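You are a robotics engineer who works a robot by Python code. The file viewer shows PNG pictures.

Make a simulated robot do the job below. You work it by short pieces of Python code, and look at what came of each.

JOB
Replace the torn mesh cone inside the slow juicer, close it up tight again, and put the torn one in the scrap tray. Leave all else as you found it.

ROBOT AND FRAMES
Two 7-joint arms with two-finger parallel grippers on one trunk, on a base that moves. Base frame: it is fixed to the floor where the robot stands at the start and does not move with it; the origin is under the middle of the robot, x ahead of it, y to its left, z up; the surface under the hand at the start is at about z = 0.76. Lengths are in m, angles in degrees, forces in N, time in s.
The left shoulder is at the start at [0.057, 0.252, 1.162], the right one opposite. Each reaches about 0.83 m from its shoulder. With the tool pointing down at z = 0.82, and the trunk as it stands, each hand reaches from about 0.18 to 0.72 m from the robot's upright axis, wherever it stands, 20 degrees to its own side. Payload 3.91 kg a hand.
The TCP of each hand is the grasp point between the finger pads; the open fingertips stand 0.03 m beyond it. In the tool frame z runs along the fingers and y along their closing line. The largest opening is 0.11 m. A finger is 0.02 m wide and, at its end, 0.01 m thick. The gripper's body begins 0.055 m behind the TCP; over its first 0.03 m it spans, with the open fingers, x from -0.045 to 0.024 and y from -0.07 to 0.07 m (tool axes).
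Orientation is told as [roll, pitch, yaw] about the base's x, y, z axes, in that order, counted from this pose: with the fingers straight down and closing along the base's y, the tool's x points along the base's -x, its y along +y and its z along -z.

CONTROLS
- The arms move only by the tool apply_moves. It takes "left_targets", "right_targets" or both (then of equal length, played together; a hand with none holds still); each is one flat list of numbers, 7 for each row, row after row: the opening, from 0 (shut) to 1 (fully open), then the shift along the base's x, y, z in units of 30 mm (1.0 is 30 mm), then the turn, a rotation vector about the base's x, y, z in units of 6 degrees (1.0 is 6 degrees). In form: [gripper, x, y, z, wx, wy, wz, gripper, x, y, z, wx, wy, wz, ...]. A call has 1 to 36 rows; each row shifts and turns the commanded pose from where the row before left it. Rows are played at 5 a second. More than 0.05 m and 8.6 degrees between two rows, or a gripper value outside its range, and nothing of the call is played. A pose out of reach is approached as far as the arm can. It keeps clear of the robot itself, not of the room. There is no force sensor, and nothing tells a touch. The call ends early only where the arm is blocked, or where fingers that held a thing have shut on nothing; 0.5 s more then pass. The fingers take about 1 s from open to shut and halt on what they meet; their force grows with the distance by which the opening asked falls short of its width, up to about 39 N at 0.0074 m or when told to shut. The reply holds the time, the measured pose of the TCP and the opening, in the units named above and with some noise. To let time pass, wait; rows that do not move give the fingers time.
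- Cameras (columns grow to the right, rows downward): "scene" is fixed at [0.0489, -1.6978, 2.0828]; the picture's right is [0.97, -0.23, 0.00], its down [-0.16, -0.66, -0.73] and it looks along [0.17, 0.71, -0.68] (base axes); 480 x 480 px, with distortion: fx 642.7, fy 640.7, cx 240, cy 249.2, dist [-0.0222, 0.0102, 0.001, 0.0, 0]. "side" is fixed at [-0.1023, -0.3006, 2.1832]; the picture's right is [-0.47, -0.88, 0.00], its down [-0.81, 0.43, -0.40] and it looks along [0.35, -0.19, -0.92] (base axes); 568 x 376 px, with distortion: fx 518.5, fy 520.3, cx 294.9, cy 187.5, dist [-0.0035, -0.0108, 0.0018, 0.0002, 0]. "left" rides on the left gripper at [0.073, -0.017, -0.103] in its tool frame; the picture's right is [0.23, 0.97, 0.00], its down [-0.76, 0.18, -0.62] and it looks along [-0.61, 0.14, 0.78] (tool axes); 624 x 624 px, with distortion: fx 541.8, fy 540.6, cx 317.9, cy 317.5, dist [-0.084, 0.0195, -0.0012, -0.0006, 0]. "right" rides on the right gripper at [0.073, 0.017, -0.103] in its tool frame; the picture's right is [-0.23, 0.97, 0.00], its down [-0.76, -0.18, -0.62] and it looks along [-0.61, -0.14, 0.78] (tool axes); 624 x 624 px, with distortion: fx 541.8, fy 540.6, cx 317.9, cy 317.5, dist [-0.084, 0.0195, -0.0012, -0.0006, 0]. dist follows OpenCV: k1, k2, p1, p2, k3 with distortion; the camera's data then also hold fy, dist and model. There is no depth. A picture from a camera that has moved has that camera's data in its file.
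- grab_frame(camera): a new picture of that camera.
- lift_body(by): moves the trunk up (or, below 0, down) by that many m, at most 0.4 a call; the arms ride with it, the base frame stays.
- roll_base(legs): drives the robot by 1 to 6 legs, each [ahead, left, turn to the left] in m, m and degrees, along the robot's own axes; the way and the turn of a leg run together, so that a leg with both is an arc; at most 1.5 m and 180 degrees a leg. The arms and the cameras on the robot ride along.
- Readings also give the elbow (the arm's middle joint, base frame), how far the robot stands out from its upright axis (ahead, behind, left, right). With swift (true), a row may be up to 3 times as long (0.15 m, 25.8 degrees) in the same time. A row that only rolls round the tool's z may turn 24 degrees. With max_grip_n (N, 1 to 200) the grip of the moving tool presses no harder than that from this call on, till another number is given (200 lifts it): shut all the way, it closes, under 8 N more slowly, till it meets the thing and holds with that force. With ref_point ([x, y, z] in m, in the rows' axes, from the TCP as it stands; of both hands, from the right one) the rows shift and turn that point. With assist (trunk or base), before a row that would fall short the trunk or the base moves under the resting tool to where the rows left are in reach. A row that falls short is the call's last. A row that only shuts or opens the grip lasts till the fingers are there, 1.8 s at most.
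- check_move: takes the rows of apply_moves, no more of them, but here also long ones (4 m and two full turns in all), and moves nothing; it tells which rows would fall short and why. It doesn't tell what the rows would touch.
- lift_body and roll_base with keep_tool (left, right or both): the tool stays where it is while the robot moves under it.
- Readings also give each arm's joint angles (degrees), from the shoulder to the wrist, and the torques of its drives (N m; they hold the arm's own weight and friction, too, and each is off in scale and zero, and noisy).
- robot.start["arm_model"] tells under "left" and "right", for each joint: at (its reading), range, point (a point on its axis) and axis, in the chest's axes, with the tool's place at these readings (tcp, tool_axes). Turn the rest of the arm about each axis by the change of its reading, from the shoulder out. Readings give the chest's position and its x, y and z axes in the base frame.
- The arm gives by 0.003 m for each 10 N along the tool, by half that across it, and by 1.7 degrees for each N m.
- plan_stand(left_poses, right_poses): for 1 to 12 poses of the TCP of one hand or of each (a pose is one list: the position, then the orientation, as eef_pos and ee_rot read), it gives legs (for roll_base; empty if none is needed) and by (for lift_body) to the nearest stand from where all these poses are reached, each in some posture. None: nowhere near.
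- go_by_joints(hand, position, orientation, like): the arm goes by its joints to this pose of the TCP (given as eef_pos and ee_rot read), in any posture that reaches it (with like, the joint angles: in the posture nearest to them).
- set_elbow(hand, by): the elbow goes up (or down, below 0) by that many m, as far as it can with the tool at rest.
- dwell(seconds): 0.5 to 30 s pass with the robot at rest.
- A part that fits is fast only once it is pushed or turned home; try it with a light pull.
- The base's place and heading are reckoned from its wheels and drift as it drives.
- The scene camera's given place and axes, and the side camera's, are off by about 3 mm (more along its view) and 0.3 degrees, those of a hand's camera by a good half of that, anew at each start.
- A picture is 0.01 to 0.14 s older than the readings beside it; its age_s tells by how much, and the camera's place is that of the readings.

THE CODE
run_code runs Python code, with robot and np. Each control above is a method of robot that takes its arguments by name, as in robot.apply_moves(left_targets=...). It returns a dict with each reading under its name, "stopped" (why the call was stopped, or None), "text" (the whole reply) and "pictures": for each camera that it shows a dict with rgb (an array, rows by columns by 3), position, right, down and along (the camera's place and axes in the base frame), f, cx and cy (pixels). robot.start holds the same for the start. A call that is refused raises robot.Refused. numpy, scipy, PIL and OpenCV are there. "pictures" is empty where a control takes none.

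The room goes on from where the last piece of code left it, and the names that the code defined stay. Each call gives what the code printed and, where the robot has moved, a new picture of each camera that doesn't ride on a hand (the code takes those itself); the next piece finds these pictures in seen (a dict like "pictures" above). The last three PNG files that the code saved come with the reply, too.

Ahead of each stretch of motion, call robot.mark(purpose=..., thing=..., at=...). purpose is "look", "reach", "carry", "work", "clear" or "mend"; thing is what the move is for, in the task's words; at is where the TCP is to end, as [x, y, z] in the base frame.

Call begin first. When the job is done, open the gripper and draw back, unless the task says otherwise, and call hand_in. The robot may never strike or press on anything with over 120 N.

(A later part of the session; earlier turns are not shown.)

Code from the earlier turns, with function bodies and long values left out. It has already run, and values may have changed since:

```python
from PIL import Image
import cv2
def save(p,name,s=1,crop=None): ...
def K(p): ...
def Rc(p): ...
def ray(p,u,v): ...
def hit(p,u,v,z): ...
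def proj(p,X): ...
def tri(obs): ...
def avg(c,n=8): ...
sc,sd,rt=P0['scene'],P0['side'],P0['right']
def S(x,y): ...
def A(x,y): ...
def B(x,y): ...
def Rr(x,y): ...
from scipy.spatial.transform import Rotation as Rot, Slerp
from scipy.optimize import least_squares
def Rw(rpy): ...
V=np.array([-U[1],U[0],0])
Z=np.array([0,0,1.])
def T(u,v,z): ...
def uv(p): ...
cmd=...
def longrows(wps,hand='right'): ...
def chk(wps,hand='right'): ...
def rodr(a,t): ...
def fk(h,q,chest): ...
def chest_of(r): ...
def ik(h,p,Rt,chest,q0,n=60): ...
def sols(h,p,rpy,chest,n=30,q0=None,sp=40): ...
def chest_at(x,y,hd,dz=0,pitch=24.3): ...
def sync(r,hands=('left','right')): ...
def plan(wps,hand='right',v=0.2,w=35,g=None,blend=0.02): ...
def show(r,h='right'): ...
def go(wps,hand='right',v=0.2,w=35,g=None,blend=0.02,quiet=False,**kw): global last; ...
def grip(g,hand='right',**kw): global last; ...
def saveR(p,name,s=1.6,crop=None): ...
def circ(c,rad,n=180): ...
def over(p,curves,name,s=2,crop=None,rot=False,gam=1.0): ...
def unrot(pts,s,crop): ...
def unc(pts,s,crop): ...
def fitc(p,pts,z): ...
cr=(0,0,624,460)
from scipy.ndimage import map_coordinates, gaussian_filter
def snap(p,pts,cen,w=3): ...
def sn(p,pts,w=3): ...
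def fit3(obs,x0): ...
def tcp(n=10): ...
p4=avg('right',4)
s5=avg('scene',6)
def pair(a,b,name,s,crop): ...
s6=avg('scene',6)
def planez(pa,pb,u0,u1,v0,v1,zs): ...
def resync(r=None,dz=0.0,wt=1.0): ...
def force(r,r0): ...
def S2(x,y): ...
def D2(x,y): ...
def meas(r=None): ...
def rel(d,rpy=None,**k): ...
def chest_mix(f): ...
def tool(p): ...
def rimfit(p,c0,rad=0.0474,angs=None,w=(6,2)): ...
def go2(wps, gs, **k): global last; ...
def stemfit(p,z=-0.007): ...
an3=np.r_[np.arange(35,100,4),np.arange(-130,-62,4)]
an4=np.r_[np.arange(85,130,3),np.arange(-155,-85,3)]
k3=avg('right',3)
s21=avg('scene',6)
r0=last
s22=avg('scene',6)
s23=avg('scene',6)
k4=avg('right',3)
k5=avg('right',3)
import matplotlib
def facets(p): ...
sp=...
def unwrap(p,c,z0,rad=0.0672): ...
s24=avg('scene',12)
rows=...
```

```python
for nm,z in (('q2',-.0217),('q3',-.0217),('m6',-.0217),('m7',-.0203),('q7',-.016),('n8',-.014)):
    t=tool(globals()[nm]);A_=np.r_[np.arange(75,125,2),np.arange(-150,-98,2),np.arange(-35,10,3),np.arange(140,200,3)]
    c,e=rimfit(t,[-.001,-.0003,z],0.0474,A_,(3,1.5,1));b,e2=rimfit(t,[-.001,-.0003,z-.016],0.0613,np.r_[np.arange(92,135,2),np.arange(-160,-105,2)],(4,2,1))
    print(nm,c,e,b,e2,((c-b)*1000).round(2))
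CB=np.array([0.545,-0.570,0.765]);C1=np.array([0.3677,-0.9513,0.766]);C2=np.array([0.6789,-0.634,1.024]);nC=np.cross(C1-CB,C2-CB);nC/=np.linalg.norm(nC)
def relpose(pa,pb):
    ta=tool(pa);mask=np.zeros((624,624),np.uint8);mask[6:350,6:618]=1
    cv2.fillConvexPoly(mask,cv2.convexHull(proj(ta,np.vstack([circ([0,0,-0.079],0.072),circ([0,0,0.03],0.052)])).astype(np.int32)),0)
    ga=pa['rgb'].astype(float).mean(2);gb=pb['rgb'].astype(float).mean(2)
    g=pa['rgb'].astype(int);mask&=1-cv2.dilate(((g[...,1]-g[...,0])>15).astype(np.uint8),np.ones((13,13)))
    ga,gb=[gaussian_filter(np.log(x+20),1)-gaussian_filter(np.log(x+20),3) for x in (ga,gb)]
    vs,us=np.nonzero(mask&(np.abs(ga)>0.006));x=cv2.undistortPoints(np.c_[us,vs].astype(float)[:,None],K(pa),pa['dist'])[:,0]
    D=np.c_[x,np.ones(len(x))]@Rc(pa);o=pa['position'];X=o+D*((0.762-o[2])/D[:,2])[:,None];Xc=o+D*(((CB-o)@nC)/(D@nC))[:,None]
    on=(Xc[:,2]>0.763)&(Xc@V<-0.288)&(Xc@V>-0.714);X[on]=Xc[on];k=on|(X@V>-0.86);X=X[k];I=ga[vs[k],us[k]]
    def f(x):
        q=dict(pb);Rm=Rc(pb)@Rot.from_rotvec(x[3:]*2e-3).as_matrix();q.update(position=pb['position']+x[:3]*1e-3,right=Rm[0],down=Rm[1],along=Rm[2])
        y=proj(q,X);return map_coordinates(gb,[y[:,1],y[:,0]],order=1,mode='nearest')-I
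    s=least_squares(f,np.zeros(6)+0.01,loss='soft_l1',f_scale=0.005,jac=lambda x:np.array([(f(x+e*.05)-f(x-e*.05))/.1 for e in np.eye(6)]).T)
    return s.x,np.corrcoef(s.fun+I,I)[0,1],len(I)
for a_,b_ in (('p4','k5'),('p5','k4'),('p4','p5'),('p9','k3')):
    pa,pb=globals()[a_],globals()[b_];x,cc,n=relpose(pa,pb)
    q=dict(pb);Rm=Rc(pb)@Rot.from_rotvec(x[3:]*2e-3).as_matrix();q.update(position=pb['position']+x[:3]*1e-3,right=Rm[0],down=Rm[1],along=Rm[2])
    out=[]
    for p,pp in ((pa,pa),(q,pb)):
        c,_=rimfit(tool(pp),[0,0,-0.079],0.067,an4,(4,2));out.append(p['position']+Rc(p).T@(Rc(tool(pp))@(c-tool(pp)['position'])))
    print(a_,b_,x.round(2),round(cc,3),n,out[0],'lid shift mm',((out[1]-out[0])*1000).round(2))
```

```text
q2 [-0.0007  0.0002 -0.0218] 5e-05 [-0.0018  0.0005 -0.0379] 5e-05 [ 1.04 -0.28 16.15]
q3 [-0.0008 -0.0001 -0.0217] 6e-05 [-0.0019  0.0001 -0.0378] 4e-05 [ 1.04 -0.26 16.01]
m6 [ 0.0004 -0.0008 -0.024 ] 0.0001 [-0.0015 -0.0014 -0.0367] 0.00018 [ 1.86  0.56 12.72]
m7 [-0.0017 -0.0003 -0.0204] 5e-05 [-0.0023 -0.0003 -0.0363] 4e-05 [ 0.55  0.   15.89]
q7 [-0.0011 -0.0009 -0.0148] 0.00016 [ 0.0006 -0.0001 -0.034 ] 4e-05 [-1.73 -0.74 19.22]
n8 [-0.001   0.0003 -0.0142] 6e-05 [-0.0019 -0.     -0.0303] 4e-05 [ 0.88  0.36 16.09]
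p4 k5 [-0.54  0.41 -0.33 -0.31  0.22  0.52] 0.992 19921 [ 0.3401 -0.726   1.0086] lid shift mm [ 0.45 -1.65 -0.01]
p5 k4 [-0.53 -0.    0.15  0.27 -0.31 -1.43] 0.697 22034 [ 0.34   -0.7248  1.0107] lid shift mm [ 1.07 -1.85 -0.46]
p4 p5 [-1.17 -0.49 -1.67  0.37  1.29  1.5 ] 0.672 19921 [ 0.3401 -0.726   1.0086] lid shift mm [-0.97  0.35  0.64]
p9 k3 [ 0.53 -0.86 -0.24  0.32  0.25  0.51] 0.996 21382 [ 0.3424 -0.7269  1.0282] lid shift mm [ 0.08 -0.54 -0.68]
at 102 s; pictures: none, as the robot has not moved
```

```python
robot.mark(purpose='work',thing='slow juicer lid',at=[0.341,-0.726,1.0885])
r=rel([0,0,0.005],[0,0,-56.6],v=0.02);print(force(r,r0),meas(),cmd['right'][0])
s25=avg('scene',6);pair(s24,s25,'b.png',6,(195,235,315,410))
```

```text
t 103.6 stop None pos [0.3415, -0.7263, 1.0885] rot [0.0, -0.1, -56.3] open 0.0487 err_mm [ 0.9  0.3 -2. ] 
   q [-18.7, 109.9, 0.3, 61.8, 119.7, -75.2, 29.2] tau [11.44, 19.35, 7.28, -4.81, -0.08, 0.01, -0.03]
[ 2.2  2.7 -6.8] [ 0.3412 -0.7271  1.0889] [ 0.3406 -0.7266  1.0905]
at 104 s; pictures: scene, side, b.png
```

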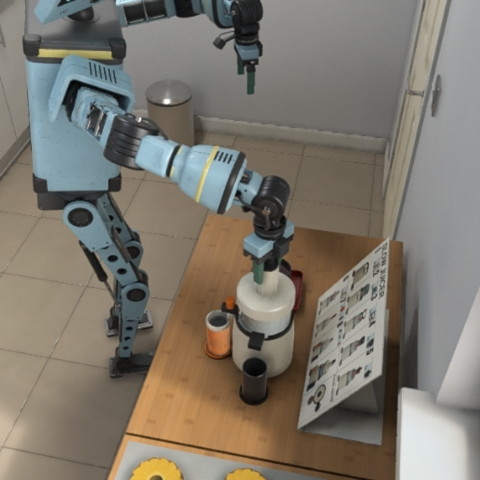

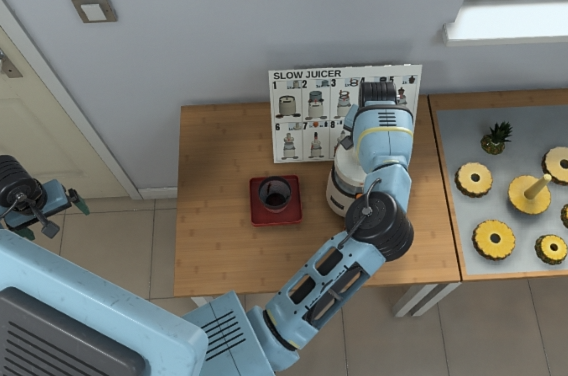

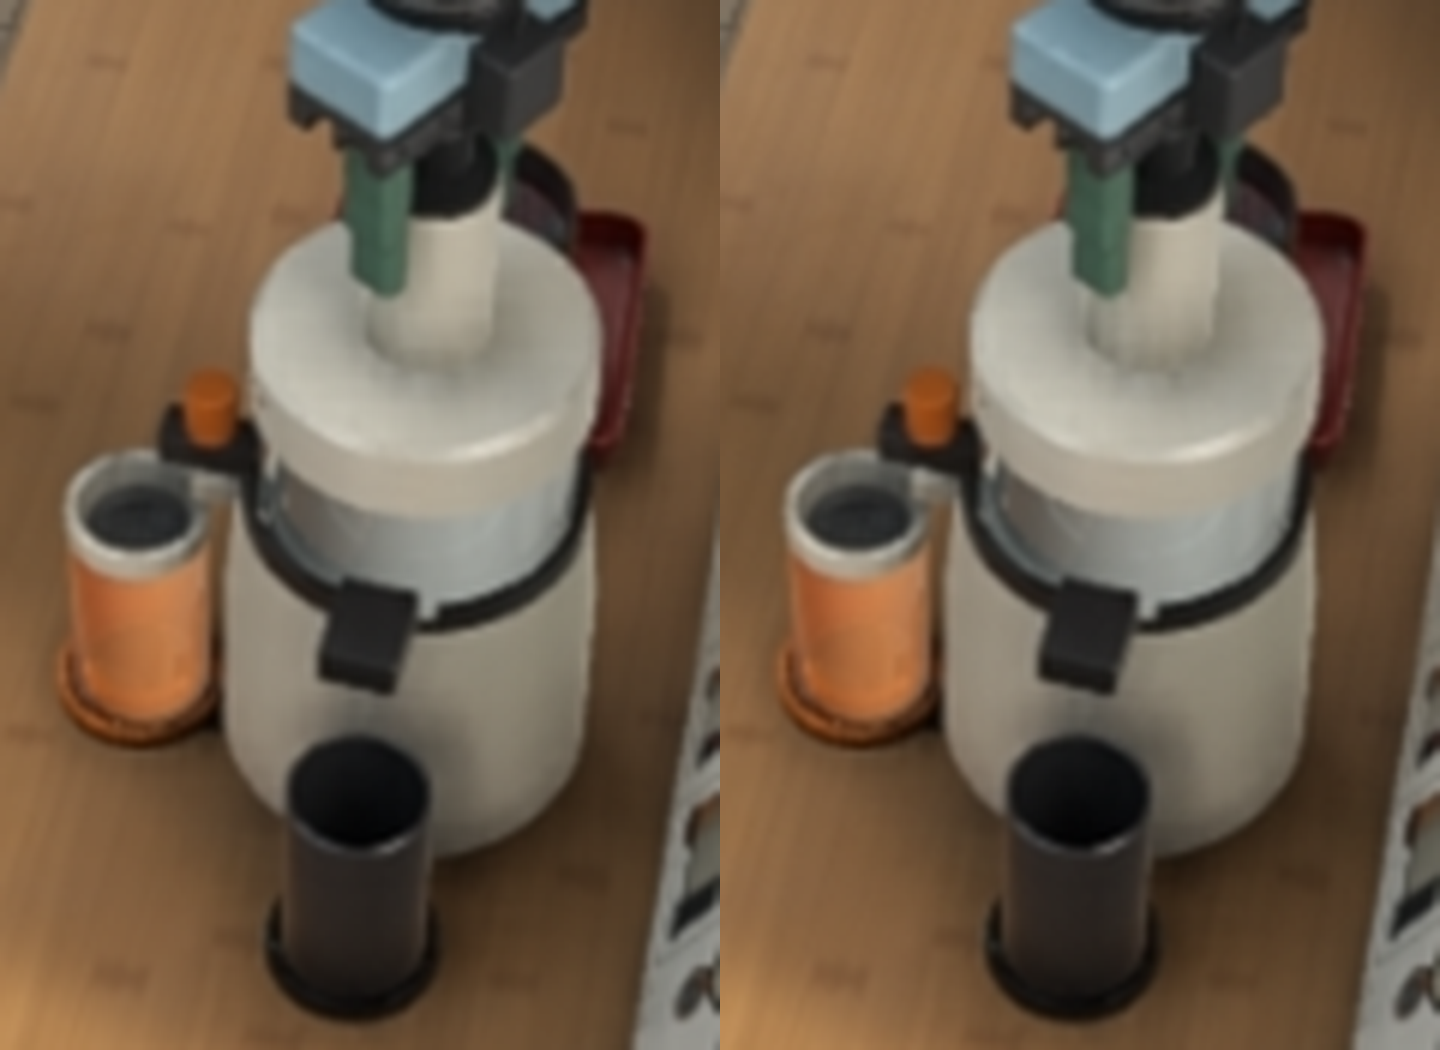

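```python
E=T(0.48,-0.36,1.19)
robot.mark(purpose='clear',thing='slow juicer lid',at=[float(x) for x in E])
r=robot.apply_moves(right_targets=[0.3,0,0,-0.08,0,0,0, 0.75,0,0,0,0,0,0]);last=r
cmd['right'][0]=cmd['right'][0]-0.0024*Z;cmd['right'][2]=0.75;show(r)
k6=avg('right',5);pair(p4,k6,'a.png',2,(60,0,560,460))
pa,pb=p4,k6;x,cc,n=relpose(pa,pb)
q=dict(pb);Rm=Rc(pb)@Rot.from_rotvec(x[3:]*2e-3).as_matrix();q.update(position=pb['position']+x[:3]*1e-3,right=Rm[0],down=Rm[1],along=Rm[2])
for c0,rad,an in (([0,0,-0.079],0.067,an4),([0,0,0.011],0.0248,an3)):
    out=[]
    for p,pp in ((pa,pa),(q,pb)):
        c,e=rimfit(tool(pp),c0,rad,an,(4,2,1));out.append(p['position']+Rc(p).T@(Rc(tool(pp))@(c-tool(pp)['position'])))
    print(round(cc,3),e,'shift mm',((out[1]-out[0])*1000).round(2))
```

```text
t 104.4 stop None pos [0.343, -0.727, 1.0887] rot [-0.1, -0.1, -56.3] open 0.0824 err_mm [ 2.4 -0.4  0.6] 
   q [-19.3, 109.9, 0.6, 61.5, 119.8, -75.1, 29.0] tau [9.06, 15.35, 5.53, -3.08, 0.09, -0.07, -0.08]
0.983 3e-05 shift mm [ 0.31 -1.62 -0.02]
0.983 5e-05 shift mm [ 0.18 -1.33  0.04]
at 104 s; pictures: scene, side, a.png
```

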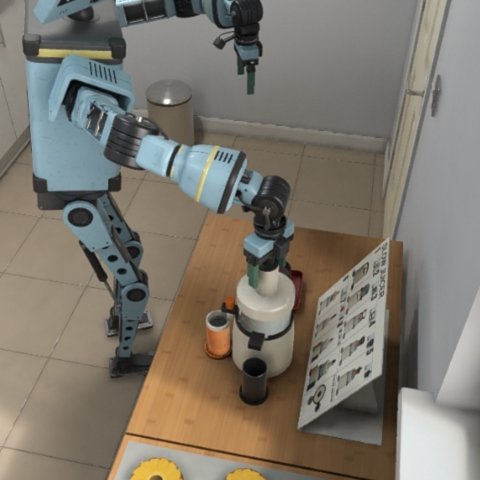

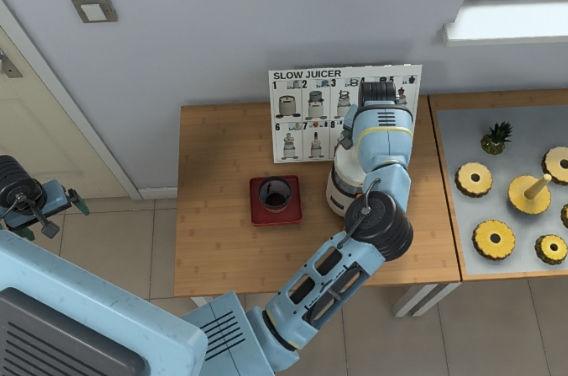

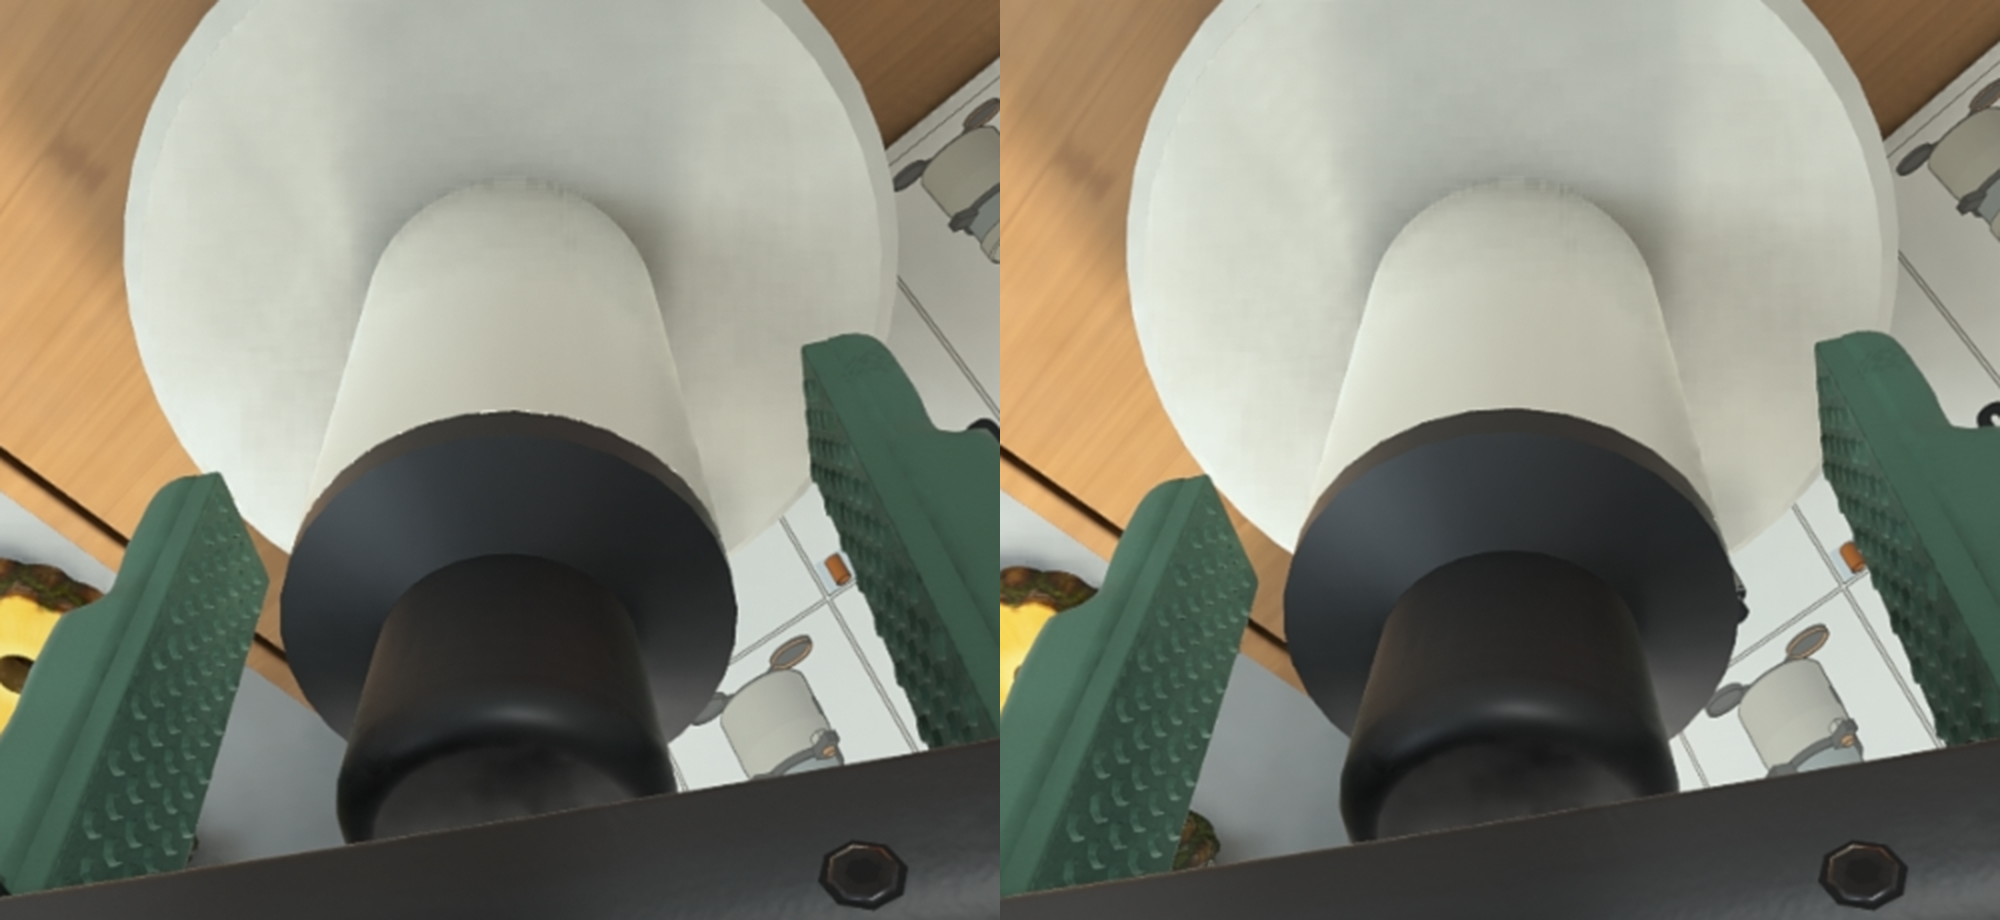

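```python
a=cmd['right'][0]*[1,1,0]
r=go([(a+1.195*Z,None),(E,[0,0,-45])],v=0.18,g=1.0,blend=0.02)
f1=avg('right',3);saveR(f1,'a.png',2,cr)
s26=avg('scene',6);pair(sc,s26,'b.png',4,(180,205,400,450));d26=avg('side',6);pair(sd,d26,'c.png',2,(160,50,568,310))
```

```text
t 107.0 stop None pos [0.2849, -0.5284, 1.1897] rot [-0.1, 0.1, -44.7] open 0.1085 err_mm [-0.8 -0.8 -0.3] 
   q [26.5, 123.2, -22.2, 111.4, 119.3, -78.5, 51.4] tau [4.96, 12.03, 6.56, -3.54, 0.21, -0.01, -0.14]
at 107 s; pictures: scene, side, a.png, b.png, c.png
```

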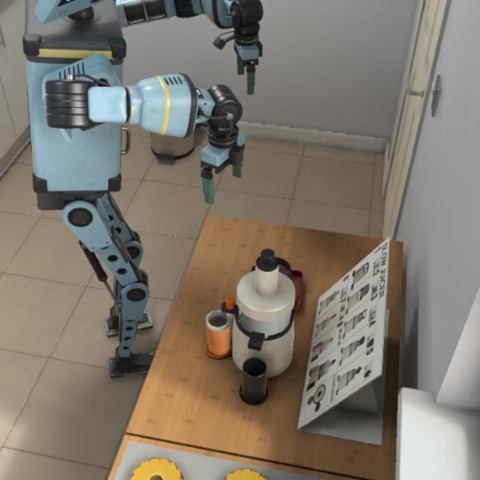

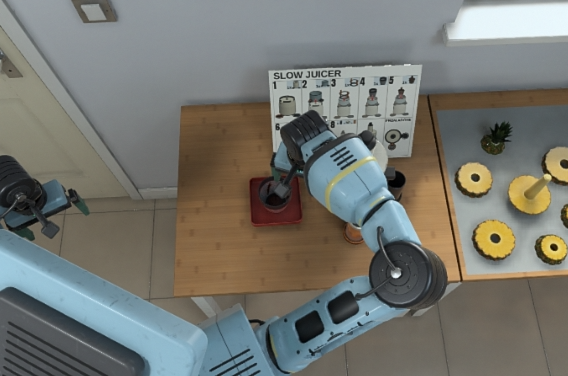

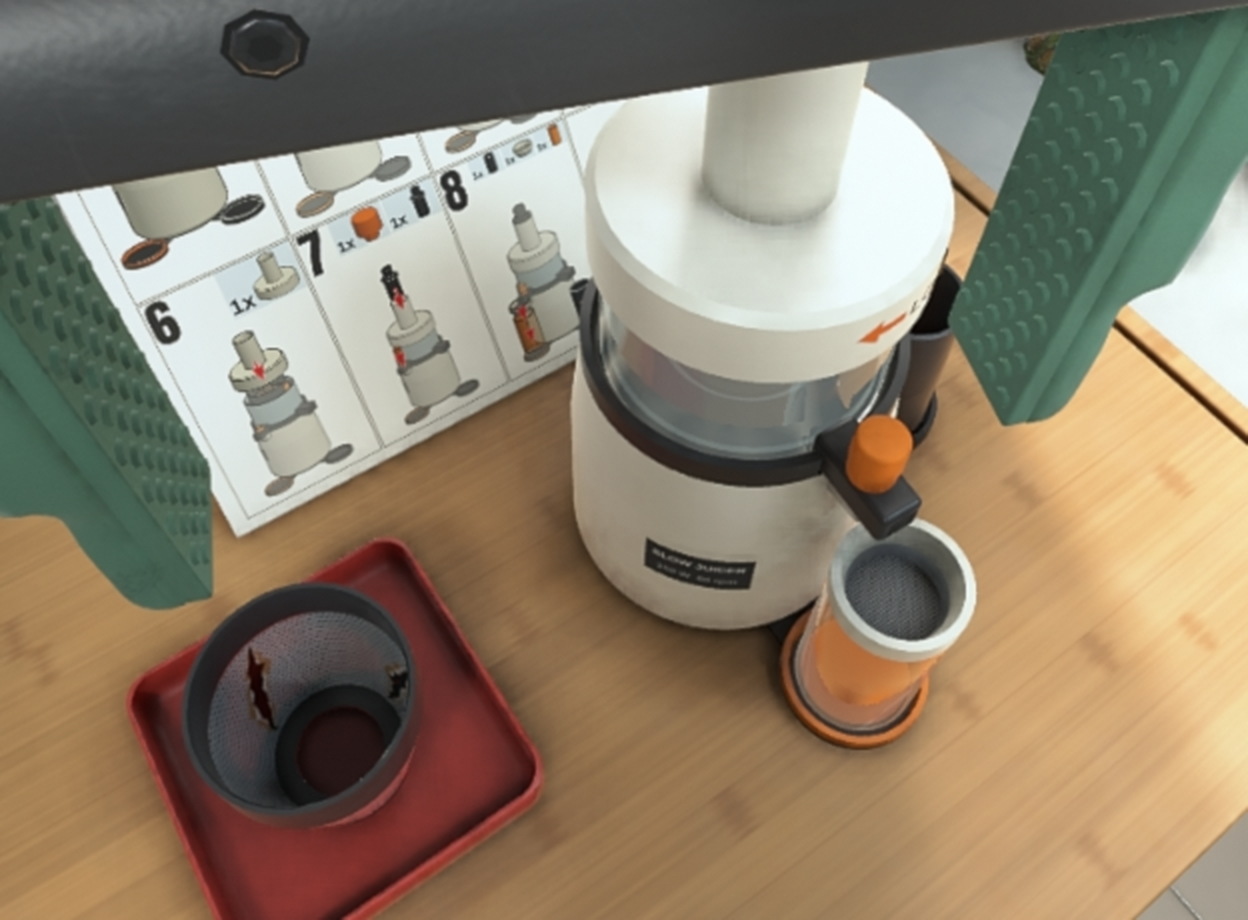

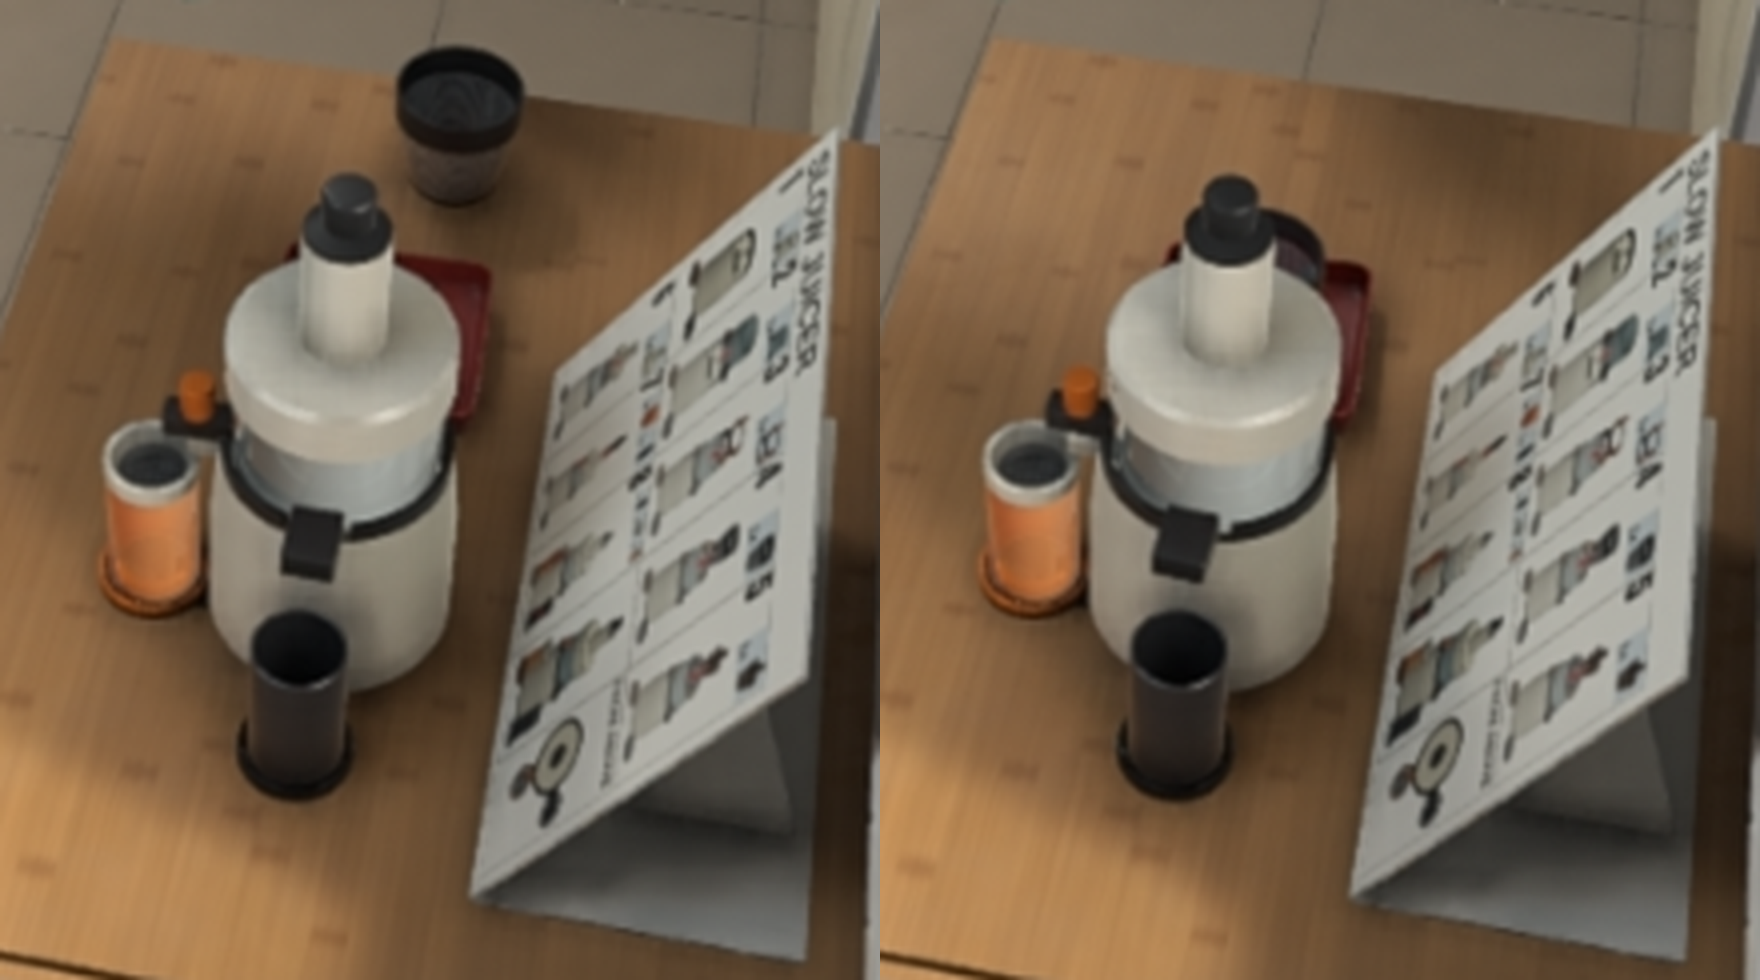

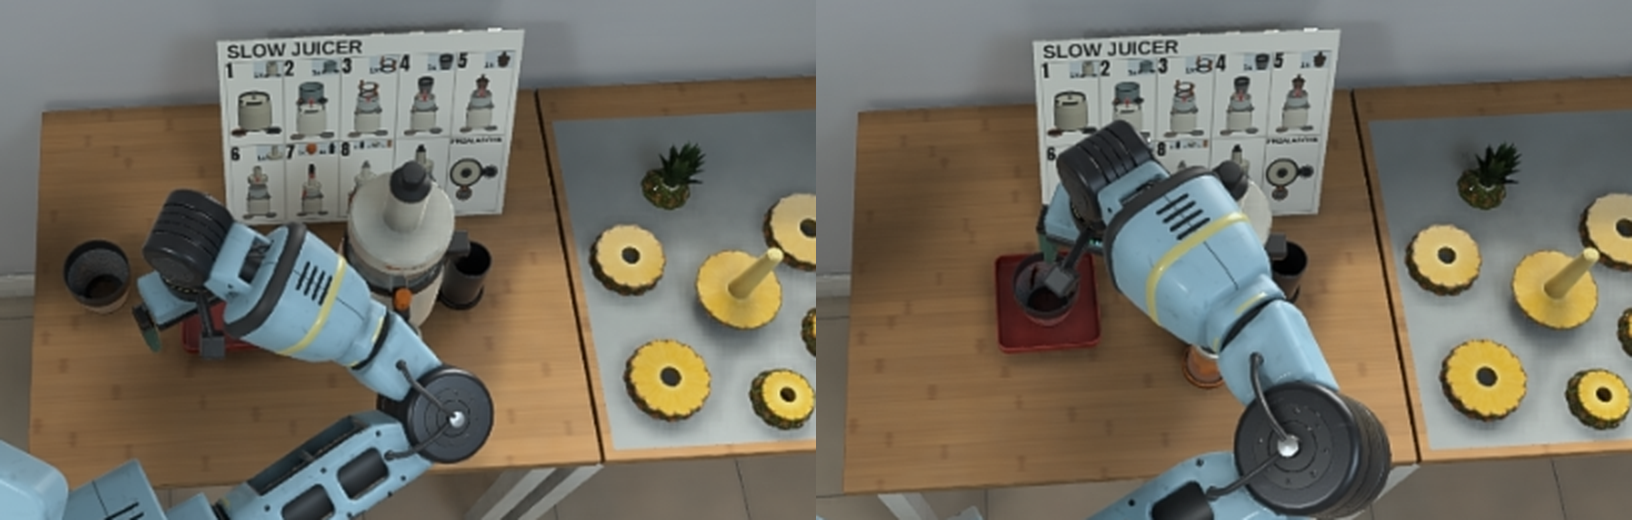

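Request:
hand_in()

```text
Handed in.
```

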